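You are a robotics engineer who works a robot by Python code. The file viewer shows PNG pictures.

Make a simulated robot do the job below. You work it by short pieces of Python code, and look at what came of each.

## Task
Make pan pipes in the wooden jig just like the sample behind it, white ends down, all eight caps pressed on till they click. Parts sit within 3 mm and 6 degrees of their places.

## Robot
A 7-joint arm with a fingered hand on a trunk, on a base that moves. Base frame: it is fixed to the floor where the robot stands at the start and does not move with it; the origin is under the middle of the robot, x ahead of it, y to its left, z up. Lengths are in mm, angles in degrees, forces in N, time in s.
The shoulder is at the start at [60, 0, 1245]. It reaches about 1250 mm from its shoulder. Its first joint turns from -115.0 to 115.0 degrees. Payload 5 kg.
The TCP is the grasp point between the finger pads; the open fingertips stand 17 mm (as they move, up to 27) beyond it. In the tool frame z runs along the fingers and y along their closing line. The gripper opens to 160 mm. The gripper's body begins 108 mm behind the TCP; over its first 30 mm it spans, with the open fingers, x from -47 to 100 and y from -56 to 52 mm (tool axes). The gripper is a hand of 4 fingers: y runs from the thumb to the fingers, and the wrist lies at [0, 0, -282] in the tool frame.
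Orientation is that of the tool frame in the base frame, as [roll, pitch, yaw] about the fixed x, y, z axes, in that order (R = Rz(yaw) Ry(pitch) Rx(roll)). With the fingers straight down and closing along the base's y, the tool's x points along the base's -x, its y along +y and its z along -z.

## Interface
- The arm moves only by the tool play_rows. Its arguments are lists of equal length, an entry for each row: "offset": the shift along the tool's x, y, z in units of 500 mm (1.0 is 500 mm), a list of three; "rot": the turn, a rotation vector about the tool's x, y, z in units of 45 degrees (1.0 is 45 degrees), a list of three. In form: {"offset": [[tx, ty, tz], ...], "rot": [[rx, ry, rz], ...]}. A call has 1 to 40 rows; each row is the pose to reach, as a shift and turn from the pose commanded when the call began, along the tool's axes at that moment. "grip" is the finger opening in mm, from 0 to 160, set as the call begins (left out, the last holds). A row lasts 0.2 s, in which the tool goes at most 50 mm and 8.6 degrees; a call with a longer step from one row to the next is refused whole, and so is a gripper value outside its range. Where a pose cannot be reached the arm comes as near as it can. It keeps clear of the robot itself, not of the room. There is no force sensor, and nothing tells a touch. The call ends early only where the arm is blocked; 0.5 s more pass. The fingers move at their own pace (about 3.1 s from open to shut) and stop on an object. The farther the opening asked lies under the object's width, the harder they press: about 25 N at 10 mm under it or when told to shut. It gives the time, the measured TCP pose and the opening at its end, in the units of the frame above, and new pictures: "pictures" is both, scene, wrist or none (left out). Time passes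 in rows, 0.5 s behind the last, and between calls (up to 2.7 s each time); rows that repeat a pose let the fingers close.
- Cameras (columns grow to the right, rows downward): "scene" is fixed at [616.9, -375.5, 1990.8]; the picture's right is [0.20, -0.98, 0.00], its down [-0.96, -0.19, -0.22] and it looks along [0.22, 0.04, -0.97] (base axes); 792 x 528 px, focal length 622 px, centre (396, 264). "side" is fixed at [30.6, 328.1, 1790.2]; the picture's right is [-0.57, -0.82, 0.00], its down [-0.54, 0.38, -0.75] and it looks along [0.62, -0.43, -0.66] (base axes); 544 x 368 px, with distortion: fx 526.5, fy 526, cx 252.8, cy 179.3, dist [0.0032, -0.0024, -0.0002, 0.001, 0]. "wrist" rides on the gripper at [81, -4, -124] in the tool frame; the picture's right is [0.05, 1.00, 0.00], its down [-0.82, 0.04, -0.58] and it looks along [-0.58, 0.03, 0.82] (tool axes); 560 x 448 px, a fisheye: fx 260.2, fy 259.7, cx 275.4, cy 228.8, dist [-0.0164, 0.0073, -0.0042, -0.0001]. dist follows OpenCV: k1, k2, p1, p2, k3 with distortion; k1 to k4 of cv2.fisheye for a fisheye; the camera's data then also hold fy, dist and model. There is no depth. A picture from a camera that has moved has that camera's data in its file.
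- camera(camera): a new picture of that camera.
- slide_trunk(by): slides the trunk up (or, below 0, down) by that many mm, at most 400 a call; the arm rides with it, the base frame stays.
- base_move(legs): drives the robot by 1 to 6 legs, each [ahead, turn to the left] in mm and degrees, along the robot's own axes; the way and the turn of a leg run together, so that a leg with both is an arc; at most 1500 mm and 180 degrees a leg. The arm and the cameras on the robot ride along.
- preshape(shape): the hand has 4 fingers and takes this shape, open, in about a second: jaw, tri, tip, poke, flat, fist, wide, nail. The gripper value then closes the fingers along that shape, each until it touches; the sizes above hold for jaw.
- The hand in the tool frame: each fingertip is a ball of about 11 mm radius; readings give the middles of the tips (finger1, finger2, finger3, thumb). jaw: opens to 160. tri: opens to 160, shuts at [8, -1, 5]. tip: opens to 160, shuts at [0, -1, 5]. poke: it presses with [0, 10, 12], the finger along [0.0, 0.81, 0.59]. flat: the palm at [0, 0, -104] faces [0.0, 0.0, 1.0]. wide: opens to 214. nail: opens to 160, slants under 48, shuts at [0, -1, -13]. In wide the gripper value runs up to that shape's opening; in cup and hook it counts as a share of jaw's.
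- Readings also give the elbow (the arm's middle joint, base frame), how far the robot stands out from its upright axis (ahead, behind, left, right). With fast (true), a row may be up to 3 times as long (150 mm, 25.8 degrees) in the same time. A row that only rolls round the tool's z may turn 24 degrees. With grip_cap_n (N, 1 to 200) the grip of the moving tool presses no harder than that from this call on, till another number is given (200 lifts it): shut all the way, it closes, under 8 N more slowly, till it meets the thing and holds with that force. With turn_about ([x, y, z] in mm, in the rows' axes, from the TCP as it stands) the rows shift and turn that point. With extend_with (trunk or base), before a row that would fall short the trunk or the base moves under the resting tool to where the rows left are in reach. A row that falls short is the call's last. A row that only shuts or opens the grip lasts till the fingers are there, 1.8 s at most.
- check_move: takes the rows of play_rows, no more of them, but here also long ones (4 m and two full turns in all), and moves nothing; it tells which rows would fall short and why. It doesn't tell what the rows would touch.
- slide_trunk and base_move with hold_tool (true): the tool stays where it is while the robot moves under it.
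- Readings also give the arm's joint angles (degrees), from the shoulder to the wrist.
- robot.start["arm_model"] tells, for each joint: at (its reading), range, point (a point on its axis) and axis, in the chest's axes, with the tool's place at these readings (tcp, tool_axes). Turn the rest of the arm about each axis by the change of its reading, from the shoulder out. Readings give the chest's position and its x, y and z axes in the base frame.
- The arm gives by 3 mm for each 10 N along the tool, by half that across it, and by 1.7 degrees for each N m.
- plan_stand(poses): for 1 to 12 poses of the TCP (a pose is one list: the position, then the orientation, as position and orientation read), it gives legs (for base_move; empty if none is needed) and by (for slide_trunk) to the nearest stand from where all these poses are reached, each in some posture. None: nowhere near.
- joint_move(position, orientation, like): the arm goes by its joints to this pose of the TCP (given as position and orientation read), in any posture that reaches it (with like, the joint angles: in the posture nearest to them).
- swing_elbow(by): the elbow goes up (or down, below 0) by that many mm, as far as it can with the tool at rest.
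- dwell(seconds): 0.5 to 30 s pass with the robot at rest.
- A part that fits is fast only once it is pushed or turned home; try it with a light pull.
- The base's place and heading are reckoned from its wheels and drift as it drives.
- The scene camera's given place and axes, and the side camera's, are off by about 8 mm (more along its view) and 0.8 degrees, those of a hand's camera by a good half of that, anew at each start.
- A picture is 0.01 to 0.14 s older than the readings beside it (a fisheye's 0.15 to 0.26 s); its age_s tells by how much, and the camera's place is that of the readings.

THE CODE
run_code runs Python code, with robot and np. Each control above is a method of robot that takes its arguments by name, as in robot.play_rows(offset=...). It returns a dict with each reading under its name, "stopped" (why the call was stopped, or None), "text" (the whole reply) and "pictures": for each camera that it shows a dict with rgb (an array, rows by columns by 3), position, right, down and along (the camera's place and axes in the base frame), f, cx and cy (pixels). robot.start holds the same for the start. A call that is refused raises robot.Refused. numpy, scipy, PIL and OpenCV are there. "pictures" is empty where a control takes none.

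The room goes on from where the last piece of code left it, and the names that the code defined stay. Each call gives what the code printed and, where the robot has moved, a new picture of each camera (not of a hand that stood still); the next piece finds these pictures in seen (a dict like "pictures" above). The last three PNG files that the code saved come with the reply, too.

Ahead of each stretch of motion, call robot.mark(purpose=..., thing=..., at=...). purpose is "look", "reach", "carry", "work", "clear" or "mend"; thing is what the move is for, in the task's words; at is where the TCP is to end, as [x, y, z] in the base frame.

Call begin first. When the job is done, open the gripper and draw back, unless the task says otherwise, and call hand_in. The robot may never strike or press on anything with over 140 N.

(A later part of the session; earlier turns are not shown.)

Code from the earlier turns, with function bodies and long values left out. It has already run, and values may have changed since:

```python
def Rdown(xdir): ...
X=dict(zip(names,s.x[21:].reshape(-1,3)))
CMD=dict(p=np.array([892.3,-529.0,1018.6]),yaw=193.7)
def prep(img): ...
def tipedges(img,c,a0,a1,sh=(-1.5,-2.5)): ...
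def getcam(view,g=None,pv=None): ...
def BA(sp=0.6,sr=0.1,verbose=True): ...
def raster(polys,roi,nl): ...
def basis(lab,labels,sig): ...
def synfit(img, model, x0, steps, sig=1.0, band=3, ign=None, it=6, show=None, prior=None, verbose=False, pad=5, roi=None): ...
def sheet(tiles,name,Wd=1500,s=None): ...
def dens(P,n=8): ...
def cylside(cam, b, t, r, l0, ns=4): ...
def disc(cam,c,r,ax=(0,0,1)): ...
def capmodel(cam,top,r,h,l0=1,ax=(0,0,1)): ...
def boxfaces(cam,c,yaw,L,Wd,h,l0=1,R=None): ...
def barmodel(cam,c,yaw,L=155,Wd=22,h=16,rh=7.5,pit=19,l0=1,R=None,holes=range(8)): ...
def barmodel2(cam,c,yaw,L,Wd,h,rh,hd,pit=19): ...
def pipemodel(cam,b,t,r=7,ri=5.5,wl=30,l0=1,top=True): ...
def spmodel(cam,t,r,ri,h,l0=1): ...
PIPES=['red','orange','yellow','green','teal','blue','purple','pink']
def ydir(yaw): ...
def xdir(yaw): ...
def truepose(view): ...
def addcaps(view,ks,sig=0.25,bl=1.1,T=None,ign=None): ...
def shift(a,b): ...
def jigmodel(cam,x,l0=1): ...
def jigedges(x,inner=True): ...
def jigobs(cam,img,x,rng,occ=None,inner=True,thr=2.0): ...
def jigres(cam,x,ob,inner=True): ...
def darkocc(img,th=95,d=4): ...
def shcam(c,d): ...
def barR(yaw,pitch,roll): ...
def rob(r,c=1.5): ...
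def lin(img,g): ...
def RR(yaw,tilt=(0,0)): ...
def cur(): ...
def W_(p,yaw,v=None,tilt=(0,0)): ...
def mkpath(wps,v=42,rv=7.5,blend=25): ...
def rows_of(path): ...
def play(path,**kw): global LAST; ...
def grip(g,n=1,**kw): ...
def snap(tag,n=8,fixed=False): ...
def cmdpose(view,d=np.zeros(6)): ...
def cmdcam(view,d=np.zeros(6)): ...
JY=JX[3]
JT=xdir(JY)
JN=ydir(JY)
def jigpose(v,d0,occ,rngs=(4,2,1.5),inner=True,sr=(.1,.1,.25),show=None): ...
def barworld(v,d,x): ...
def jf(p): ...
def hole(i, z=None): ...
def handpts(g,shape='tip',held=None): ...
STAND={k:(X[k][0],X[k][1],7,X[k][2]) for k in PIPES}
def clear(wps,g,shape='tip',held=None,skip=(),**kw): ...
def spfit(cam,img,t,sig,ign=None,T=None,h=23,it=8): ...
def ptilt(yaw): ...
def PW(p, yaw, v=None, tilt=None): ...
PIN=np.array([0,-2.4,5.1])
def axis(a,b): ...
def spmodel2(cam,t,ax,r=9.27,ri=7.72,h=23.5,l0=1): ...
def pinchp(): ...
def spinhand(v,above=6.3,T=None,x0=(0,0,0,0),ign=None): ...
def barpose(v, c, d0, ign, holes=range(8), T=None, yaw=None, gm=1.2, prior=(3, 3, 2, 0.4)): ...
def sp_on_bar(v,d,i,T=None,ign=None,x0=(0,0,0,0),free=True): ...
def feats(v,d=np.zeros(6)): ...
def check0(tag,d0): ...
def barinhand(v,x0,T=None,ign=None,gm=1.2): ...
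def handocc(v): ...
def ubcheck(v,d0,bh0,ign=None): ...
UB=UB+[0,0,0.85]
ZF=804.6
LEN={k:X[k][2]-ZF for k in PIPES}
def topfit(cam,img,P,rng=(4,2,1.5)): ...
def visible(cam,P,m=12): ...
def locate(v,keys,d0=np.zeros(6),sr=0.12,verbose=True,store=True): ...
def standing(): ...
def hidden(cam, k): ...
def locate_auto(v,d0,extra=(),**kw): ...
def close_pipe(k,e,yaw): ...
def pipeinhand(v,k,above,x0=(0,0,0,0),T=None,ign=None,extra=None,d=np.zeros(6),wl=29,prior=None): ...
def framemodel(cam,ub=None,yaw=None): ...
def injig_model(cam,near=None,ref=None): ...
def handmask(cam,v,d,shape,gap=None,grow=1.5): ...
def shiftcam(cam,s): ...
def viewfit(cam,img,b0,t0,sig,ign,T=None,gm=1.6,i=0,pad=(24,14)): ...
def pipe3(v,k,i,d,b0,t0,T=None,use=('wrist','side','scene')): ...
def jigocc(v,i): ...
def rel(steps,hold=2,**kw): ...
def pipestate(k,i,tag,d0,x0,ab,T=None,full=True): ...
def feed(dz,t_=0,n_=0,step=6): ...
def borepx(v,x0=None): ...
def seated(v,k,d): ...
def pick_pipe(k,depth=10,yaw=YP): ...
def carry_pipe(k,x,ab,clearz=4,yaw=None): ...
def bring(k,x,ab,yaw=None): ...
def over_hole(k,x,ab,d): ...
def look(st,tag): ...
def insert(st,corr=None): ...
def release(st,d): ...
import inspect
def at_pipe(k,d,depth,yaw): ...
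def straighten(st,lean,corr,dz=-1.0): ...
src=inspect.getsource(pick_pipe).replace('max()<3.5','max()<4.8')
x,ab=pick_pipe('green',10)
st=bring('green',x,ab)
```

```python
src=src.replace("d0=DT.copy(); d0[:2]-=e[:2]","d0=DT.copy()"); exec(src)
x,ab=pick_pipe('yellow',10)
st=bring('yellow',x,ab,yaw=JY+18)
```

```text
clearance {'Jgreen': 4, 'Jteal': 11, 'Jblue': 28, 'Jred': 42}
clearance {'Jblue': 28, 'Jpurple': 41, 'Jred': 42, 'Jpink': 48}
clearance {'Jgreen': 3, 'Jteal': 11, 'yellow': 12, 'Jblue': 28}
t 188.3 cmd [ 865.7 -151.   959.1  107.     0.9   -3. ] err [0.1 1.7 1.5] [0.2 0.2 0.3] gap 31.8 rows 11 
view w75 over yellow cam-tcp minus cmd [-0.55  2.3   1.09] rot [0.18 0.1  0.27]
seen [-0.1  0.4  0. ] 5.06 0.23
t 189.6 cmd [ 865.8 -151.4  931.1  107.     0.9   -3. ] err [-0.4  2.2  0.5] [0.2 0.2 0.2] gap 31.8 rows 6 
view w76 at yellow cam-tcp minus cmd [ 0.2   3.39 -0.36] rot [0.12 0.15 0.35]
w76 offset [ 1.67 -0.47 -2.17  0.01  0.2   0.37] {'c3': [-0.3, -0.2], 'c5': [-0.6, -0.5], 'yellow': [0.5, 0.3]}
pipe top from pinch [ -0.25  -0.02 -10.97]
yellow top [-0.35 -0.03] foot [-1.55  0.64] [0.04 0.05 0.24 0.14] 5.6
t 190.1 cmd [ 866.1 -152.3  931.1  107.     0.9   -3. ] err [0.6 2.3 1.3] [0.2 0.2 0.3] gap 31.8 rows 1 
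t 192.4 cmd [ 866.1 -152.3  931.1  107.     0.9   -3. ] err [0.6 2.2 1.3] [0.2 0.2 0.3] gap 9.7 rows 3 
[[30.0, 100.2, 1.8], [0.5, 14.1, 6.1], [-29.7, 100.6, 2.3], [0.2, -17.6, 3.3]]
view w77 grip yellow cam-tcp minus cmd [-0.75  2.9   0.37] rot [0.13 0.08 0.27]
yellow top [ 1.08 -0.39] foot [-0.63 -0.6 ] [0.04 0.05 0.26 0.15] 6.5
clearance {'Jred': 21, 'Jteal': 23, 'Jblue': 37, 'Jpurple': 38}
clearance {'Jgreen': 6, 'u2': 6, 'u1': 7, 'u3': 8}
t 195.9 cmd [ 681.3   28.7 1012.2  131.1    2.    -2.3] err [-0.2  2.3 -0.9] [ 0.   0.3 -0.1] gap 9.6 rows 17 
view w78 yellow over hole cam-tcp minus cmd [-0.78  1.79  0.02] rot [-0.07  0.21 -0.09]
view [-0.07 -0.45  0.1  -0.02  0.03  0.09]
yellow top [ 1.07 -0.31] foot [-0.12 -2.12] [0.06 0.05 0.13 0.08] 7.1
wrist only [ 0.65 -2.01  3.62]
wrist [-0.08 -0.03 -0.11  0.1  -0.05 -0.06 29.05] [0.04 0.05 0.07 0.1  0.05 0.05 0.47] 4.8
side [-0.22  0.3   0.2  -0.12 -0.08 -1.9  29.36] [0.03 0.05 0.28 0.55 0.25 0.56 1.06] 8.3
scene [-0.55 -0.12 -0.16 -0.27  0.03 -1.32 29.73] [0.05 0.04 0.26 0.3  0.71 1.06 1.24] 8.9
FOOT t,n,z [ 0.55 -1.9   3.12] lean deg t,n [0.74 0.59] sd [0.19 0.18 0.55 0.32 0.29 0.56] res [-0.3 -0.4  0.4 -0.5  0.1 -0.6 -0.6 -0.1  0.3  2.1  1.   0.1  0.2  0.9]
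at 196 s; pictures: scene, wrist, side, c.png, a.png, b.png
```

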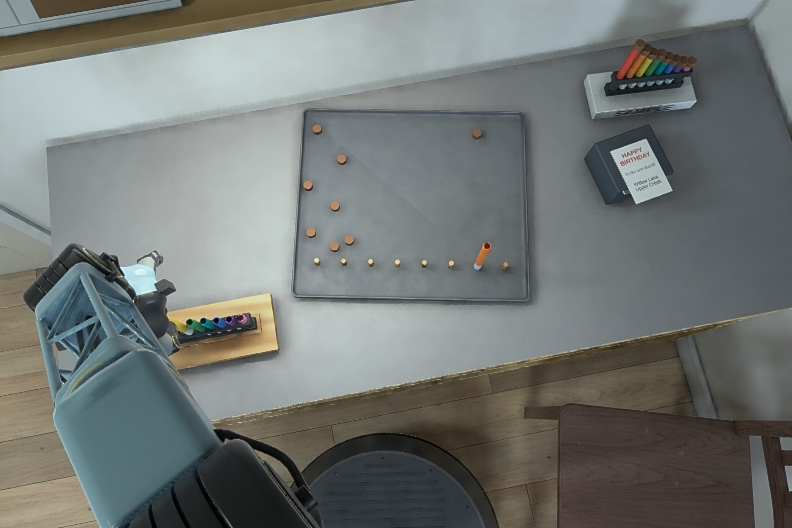

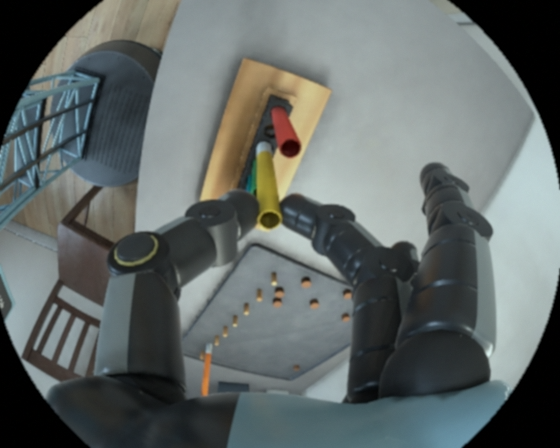

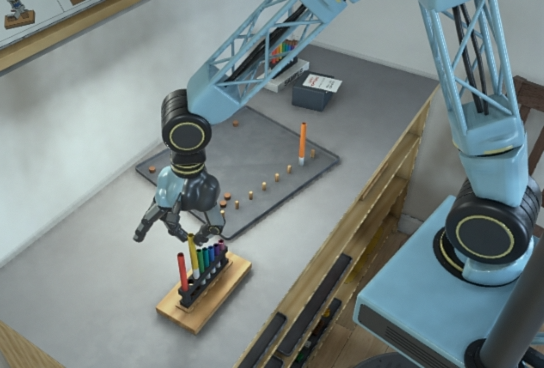

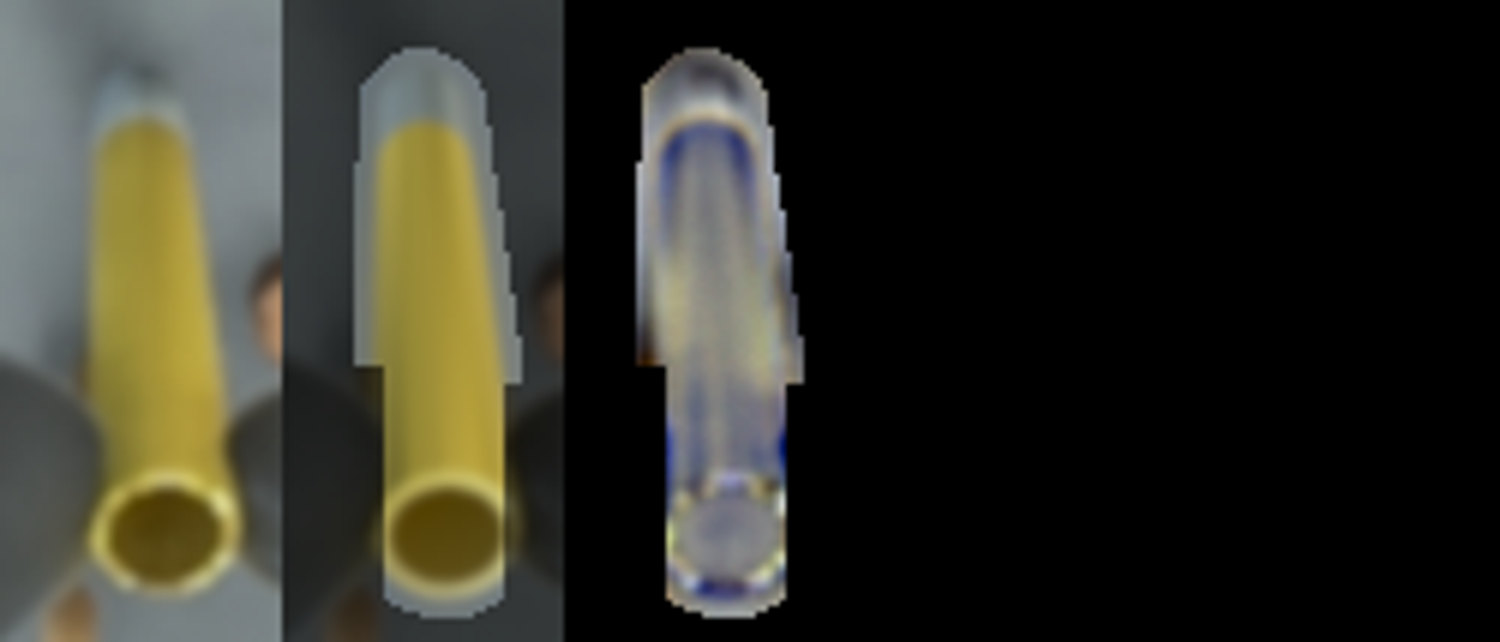

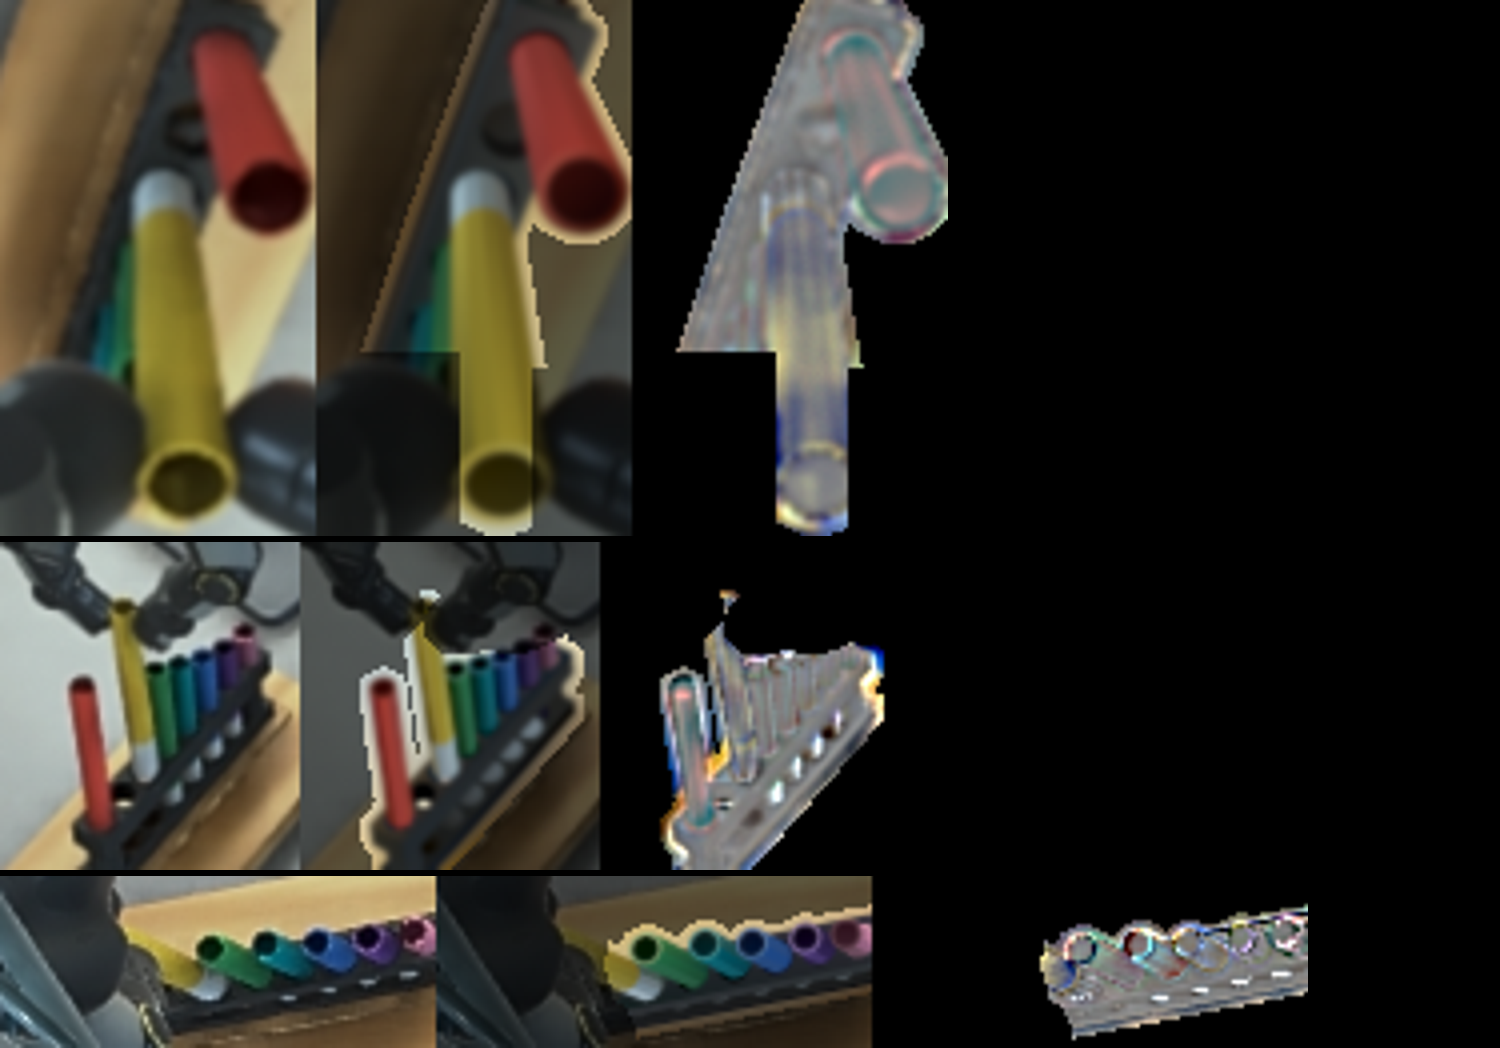

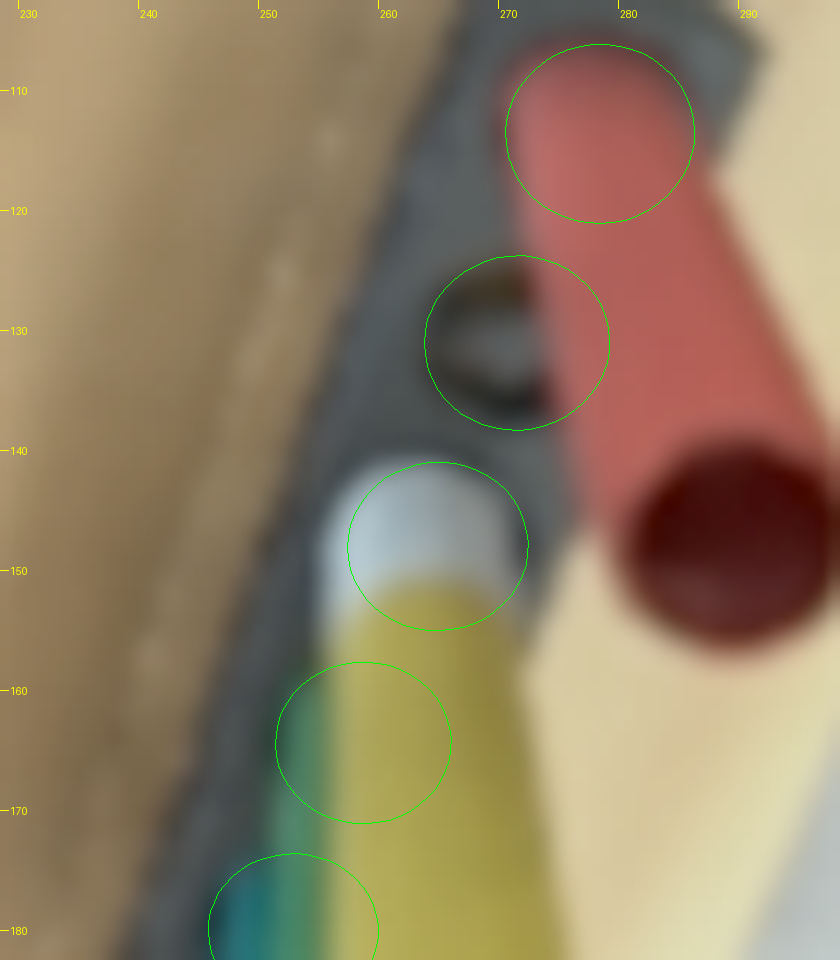

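```python
ok=insert(st,corr=(-0.7,1.8))
```

```text
t 197.2 cmd [ 683.2   28.7 1004.6  131.1    2.    -2.3] err [-0.2  2.8  1.2] [ 0.   0.3 -0.1] gap 9.6 rows 6 
view w79 yellow started cam-tcp minus cmd [ 1.47  1.61 -1.3 ] rot [-0.03  0.22  0.02]
view [ 0.7  -0.26  0.11 -0.02  0.03 -0.01] bore shift px [0.03 0.01] r 5.26 depth 4.0
t 199.3 cmd [683.2  28.7 948.9 131.1   2.   -2.3] err [-0.3  2.5  1.6] [ 0.   0.3 -0.1] gap 9.6 rows 9 
view w80 yellow home cam-tcp minus cmd [-0.06  3.36 -0.86] rot [-0.06  0.29 -0.08]
view [ 0.08  0.    0.7  -0.01  0.06 -0.01] bore shift px [0.34 0.33] r 5.25 depth 59.1
t 201.2 cmd [683.2  28.7 948.9 131.1   2.   -2.3] err [-0.2  2.4  1.3] [ 0.   0.3 -0.1] gap 31.7 rows 2 
view w81 yellow released cam-tcp minus cmd [-0.04  3.3  -1.16] rot [-0.04  0.27 -0.08]
yellow top if home: t,n [-0.35  0.04] r 5.28
 with side [ 3.68 -1.61  5.37] [array([-0.2, -1.1]), array([ 0. , -0.3])]
OK
at 201 s; pictures: scene, wrist, side, a.png, b.png
```

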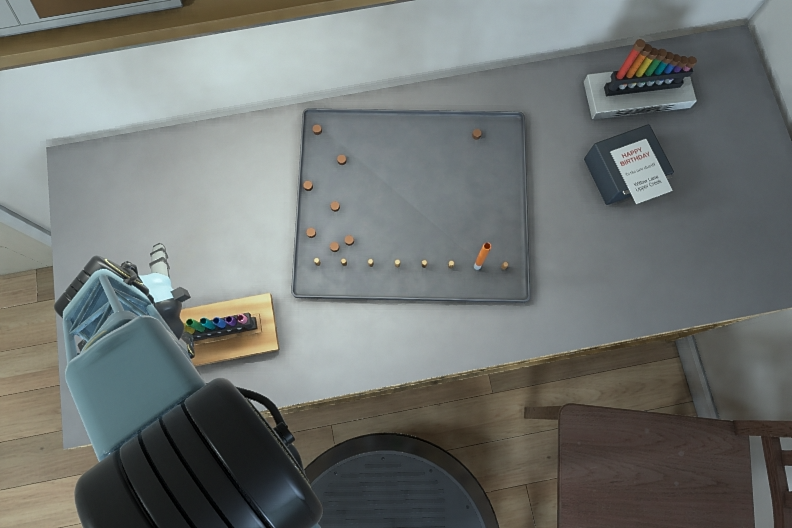

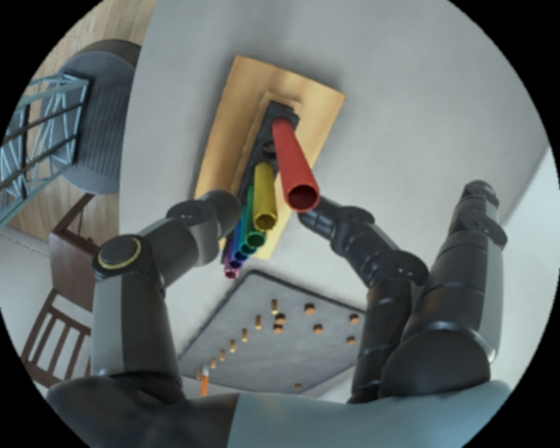

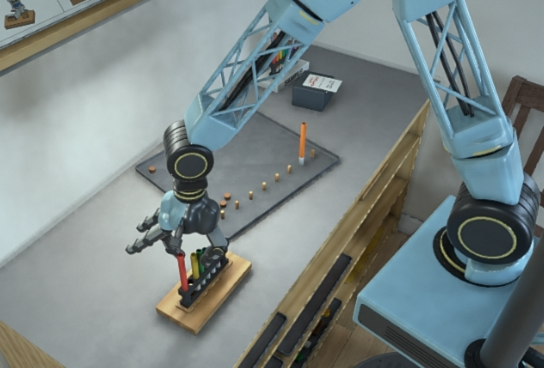

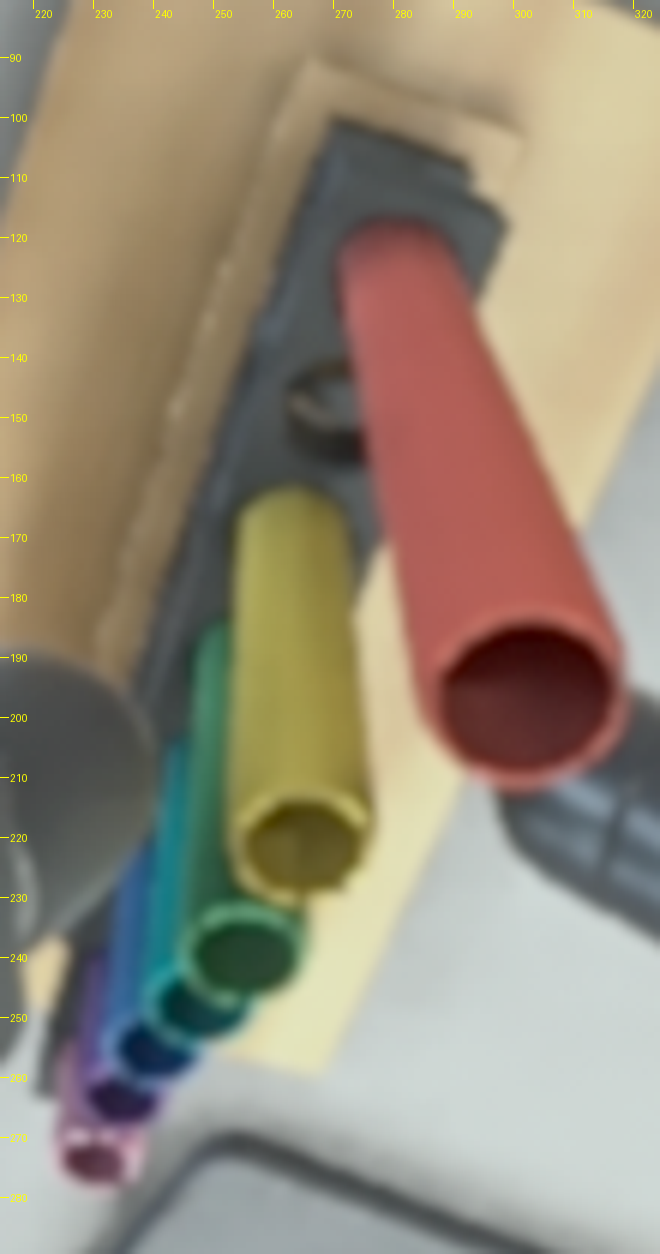

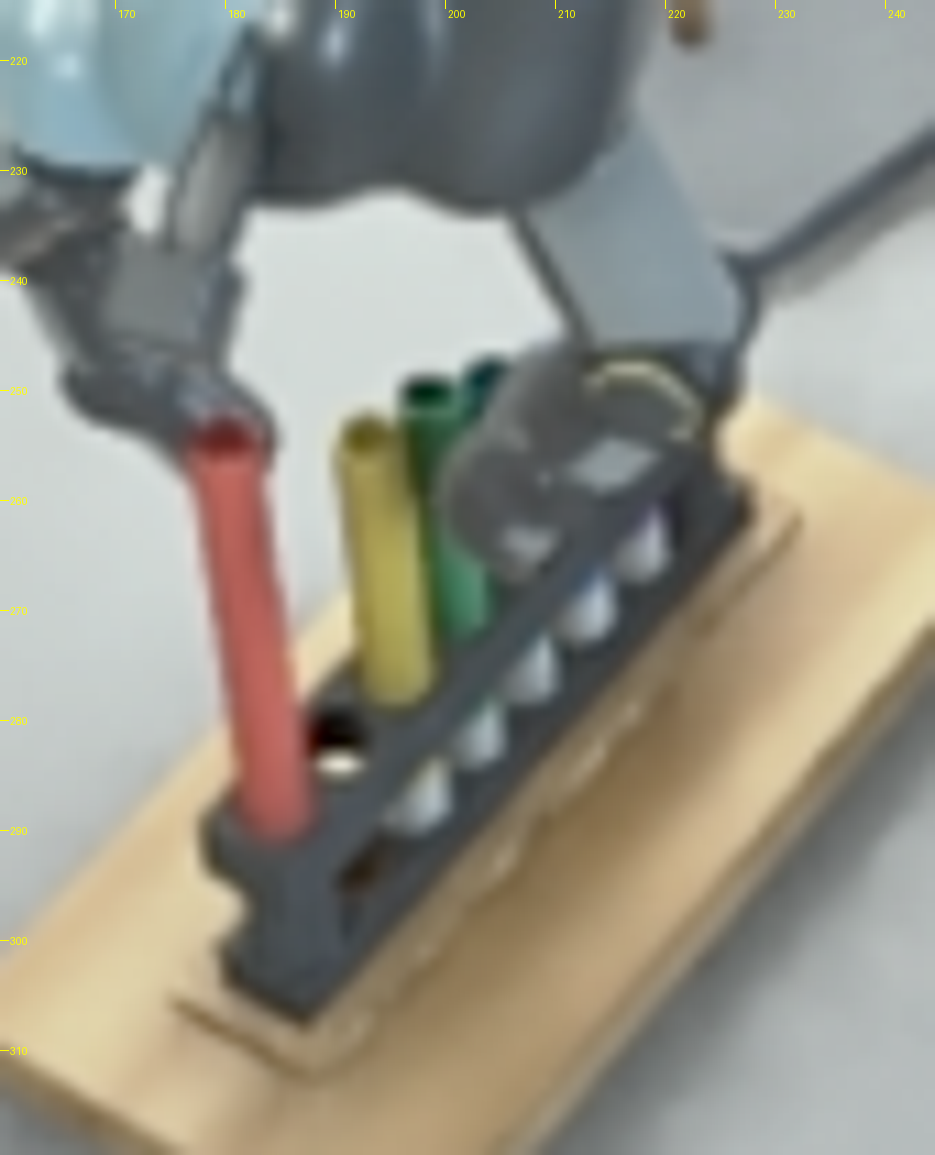

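```python
def carry_pipe(k,x,ab,clearz=4,yaw=None):
    i=PIPES.index(k); yaw=JY if yaw is None else yaw
    STAND.pop(k); STAND['peg_'+k]=(*X[k][:2],5,ZF+25); L=LEN[k]; p0=pinchp(); y0=CMD['yaw']; dj=np.array([0.6,-0.7,0.3])
    hov=hole(i,UB[2]+clearz)-Rdown(yaw)@[x[2]+0.3,x[3]-0.8,L-ab]-dj
    Rp=RR(y0,ptilt(y0)); held=[np.r_[PIN+Rp.T@[0,0,-s_],7] for s_ in np.arange(0,L-ab-6,5)]
    wp=[PW(p0+[0,0,50],y0,14),PW(p0+[-10,35,80],y0,32),PW(hov+JN*62-JT*22+[0,0,20],yaw,40),PW(hov+JN*26+[0,0,16],yaw,22),PW(hov+[0,0,12],yaw,12),PW(hov,yaw,8)]
    return wp,held
x,ab=pick_pipe('orange',10)
st=bring('orange',x,ab,yaw=JY+15)
```

```text
clearance {'Jyellow': 2, 'Jgreen': 5, 'Jteal': 19, 'Jred': 21}
clearance {'Jteal': 19, 'Jred': 21, 'Jblue': 35, 'Jpurple': 47}
clearance {'Jyellow': 2, 'Jgreen': 5, 'orange': 12, 'Jteal': 19}
t 205.0 cmd [ 925.6 -457.1  974.5  107.     0.9   -3. ] err [0.  2.  1.5] [-0.2  0.3 -0. ] gap 31.7 rows 18 
view w82 over orange cam-tcp minus cmd [ 0.18  3.25 -0.89] rot [-0.03  0.25  0.19]
seen [-0.8  2.8  0. ] 4.99 0.12
t 206.3 cmd [ 925.7 -457.6  946.5  107.     0.9   -3. ] err [-0.8  2.2  0.5] [-0.2  0.2  0.1] gap 31.7 rows 6 
view w83 at orange cam-tcp minus cmd [-0.53  2.28  0.88] rot [-0.19  0.13  0.18]
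w83 offset [ 2.23  0.17  0.2  -0.    0.    0.  ] {'orange': [0.0, 0.0]}
pipe top from pinch [-0.9  -0.47 -8.6 ]
orange top [-0.97 -0.35] foot [-0.13 -0.06] [0.07 0.06 0.09 0.08] 4.5
t 206.9 cmd [ 925.8 -459.1  946.5  107.     0.9   -3. ] err [-0.3  3.4  1.5] [-0.2  0.2  0.1] gap 31.7 rows 1 
t 209.0 cmd [ 925.8 -459.1  946.5  107.     0.9   -3. ] err [-0.3  3.5  1.5] [-0.1  0.2  0.1] gap 10.6 rows 3 
[[29.9, 106.9, -0.3], [0.9, 13.4, 6.5], [-29.7, 103.3, 0.6], [0.1, -17.0, 2.7]]
view w84 grip orange cam-tcp minus cmd [-1.64  1.77 -0.72] rot [-0.18  0.11  0.15]
orange top [-1.09 -1.42] foot [ 0.47 -0.32] [0.1  0.07 0.11 0.08] 5.2
clearance {'Jgreen': 24, 'peg_teal': 40, 'peg_purple': 40, 'Jteal': 43}
clearance {'u1': 4, 'Jred': 5, 'u0': 5, 'Jyellow': 5}
t 214.1 cmd [ 675.2   45.1 1030.1  128.1    1.9   -2.4] err [0.4 2.3 0.1] [ 0.3  0.1 -0.1] gap 10.7 rows 25 
view w85 orange over hole cam-tcp minus cmd [-0.21  2.31 -1.12] rot [0.2  0.17 0.01]
view [ 1.46  0.66  0.84 -0.    0.02 -0.03]
orange top [-1.03 -0.96] foot [ 0.06 -3.41] [0.14 0.1  0.31 0.18] 11.4
wrist only [-0.36 -0.7   4.57]
wrist [ 0.9  -1.32  0.44  0.39  0.62  0.27 29.75] [0.05 0.09 0.11 0.22 0.07 0.09 0.75] 5.8
side [-0.22  0.33 -0.5   0.56  0.82  0.39 29.36] [0.04 0.05 0.27 0.46 0.24 0.28 0.92] 8.4
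scene [-0.49 -0.29 -0.93  1.35 -1.07  2.54 29.03] [0.04 0.03 0.16 0.29 0.43 0.89 1.01] 8.6
FOOT t,n,z [ 0.21 -1.26  6.58] lean deg t,n [-0.16  0.9 ] sd [0.17 0.19 0.49 0.26 0.26 0.49] res [-0.1  1.7 -0.6 -1.5  0.5  0.4  1.5  0.1 -1.7  0.3  0.4 -0.9 -0.1 -1.8]
at 214 s; pictures: scene, wrist, side, c.png, a.png, b.png
```

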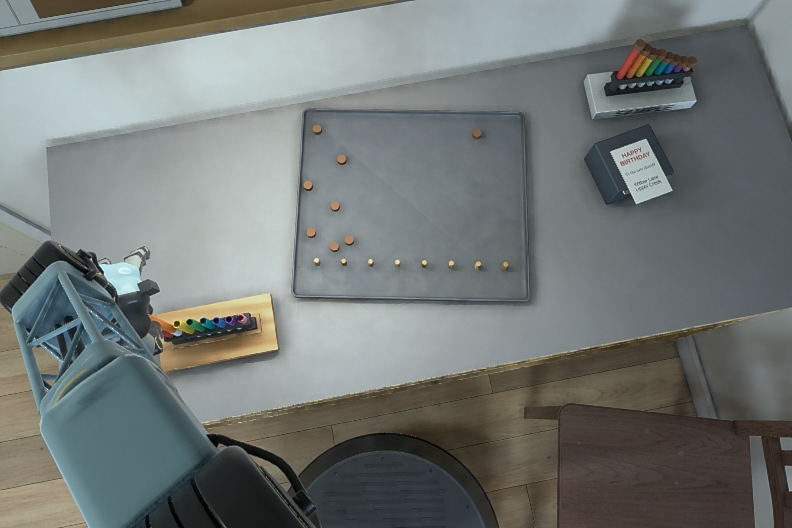

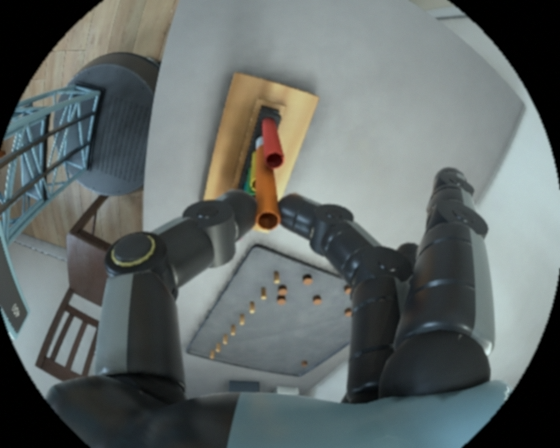

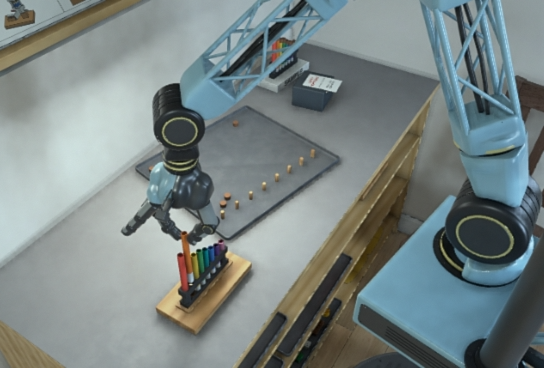

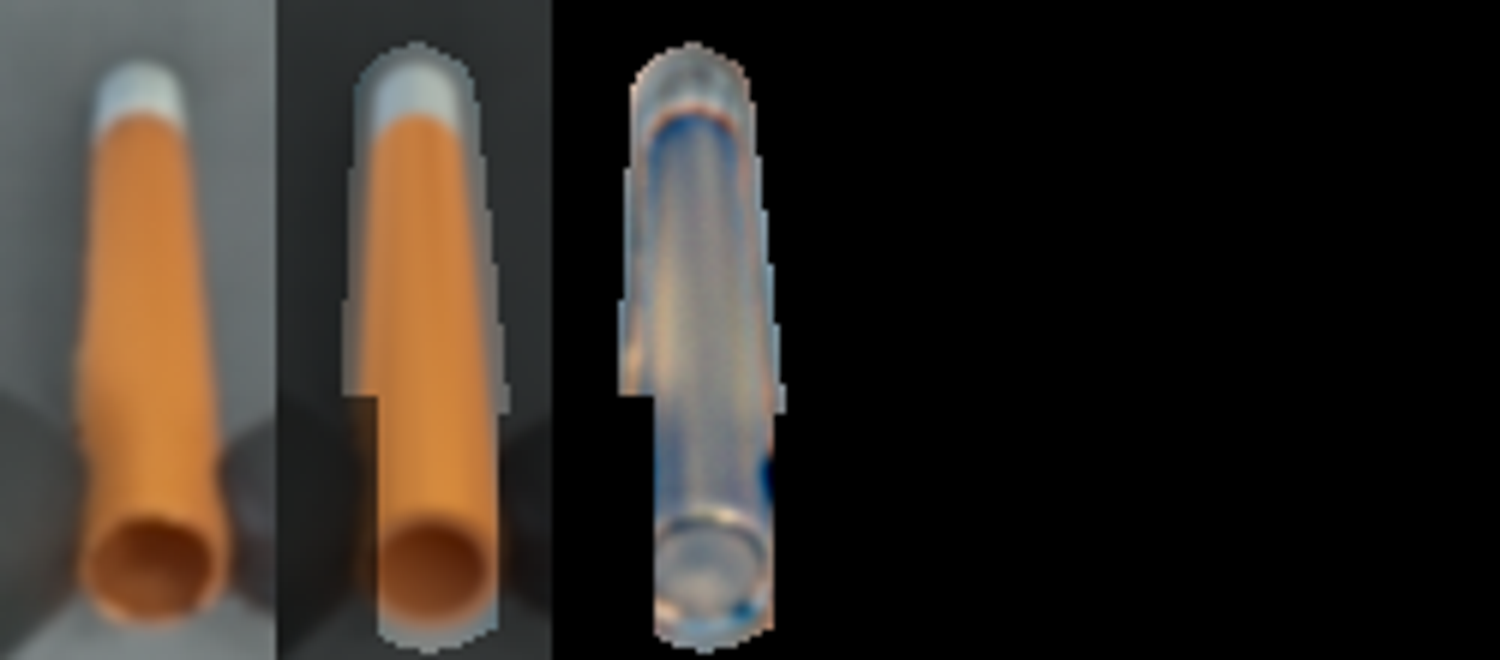

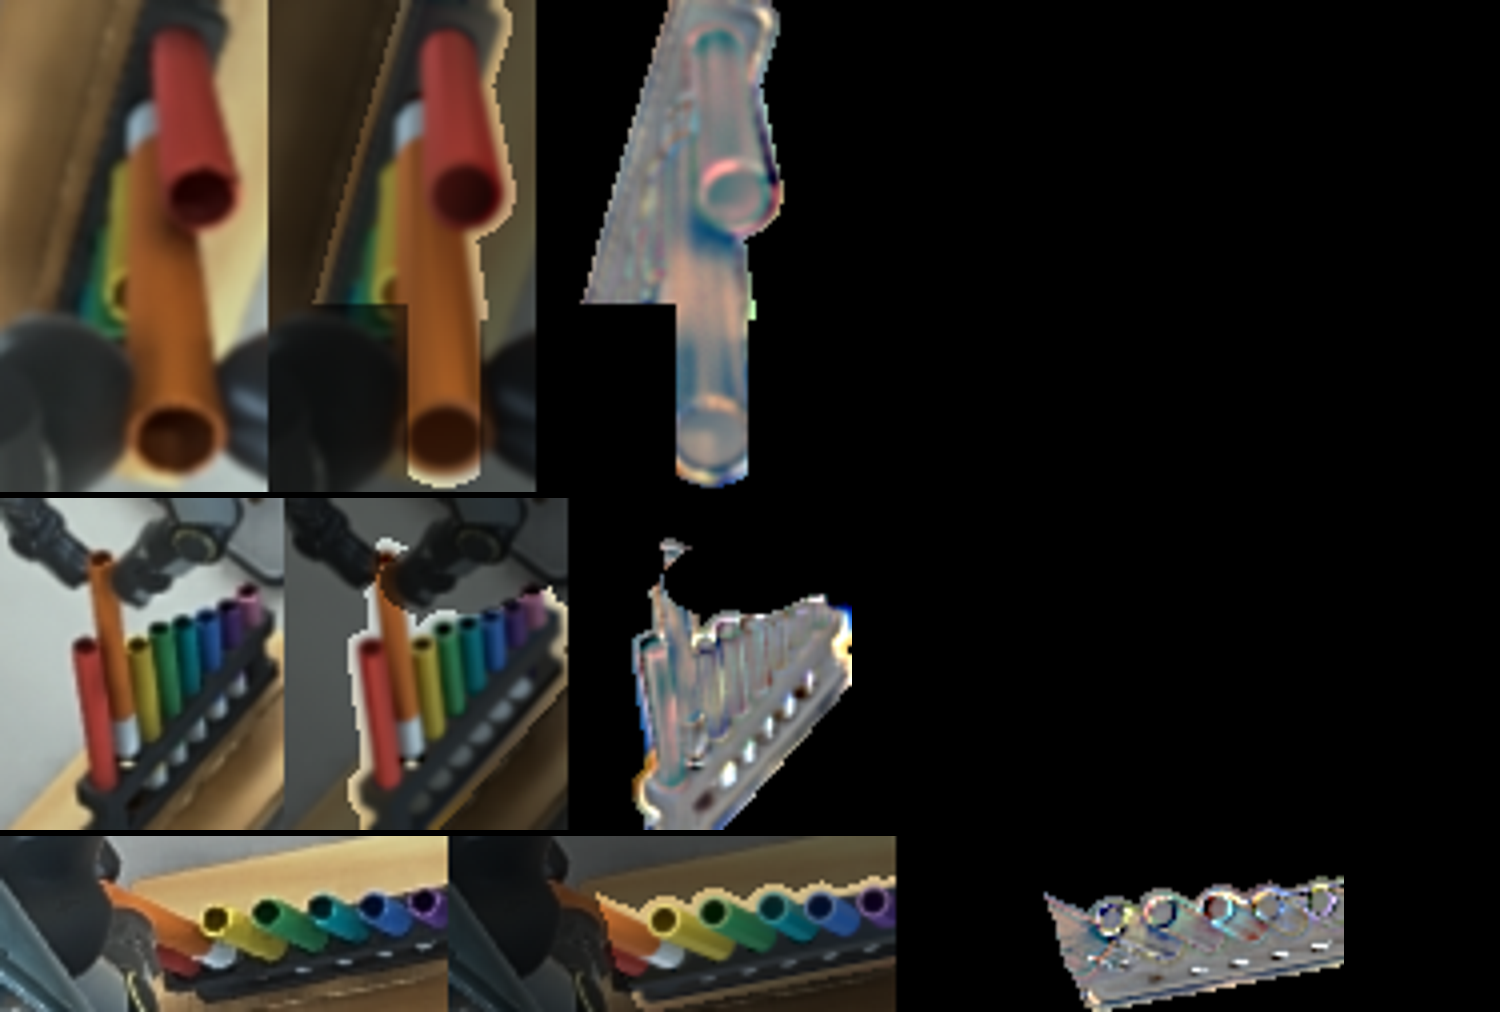

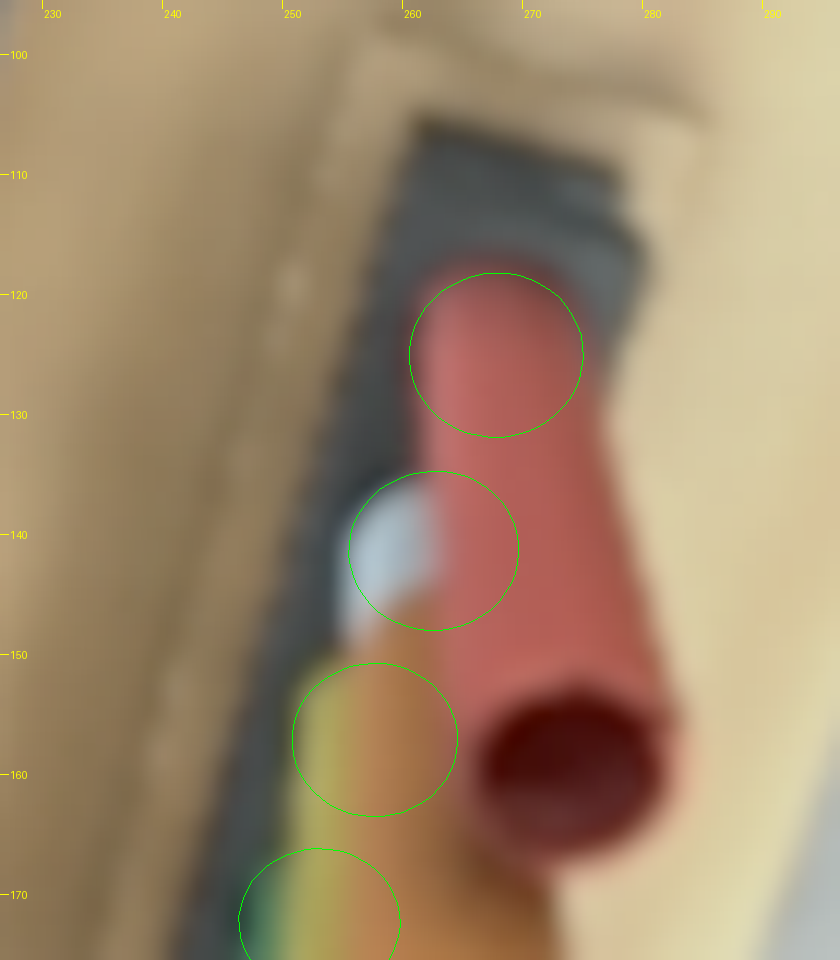

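```python
st['ab']=10.3; st['x']=np.array(st['x'])+[1.1,0,0.5,0]; st['b'][2]-=0.3
ok=insert(st,corr=(-0.1,1.05))
```

```text
t 215.4 cmd [ 676.2   45.4 1019.4  128.1    1.9   -2.4] err [-0.7  3.5 -0.6] [-0.3  0.1 -0.1] gap 10.7 rows 6 
view w86 orange started cam-tcp minus cmd [-0.26  3.41 -0.37] rot [-0.32  0.11  0.05]
view [ 0.67 -0.24  1.06 -0.02  0.03  0.09] bore shift px [0.04 0.01] r 5.42 depth 4.3
t 217.3 cmd [676.2  45.4 964.  128.1   1.9  -2.4] err [-0.7  3.   0.4] [-0.3  0.2 -0.1] gap 10.8 rows 9 
view w87 orange home cam-tcp minus cmd [-0.31  2.12  0.54] rot [-0.17  0.04 -0.05]
view [ 0.27 -0.13  0.39 -0.03  0.03  0.01] bore shift px [ 1.27 -0.67] r 5.8 depth 60.4
t 219.1 cmd [676.2  45.4 964.  128.1   1.9  -2.4] err [-0.5  3.1  0.2] [-0.3  0.1 -0.1] gap 32.5 rows 2 
view w88 orange released cam-tcp minus cmd [-0.2   2.21  0.25] rot [-0.18  0.04 -0.04]
orange top if home: t,n [-1.12  0.63] r 5.46
 with side [ 0.93 -0.25  2.82] [array([-0.4, -0.4]), array([-0.1, -0.1])]
OK
at 219 s; pictures: scene, wrist, side, a.png, b.png
```

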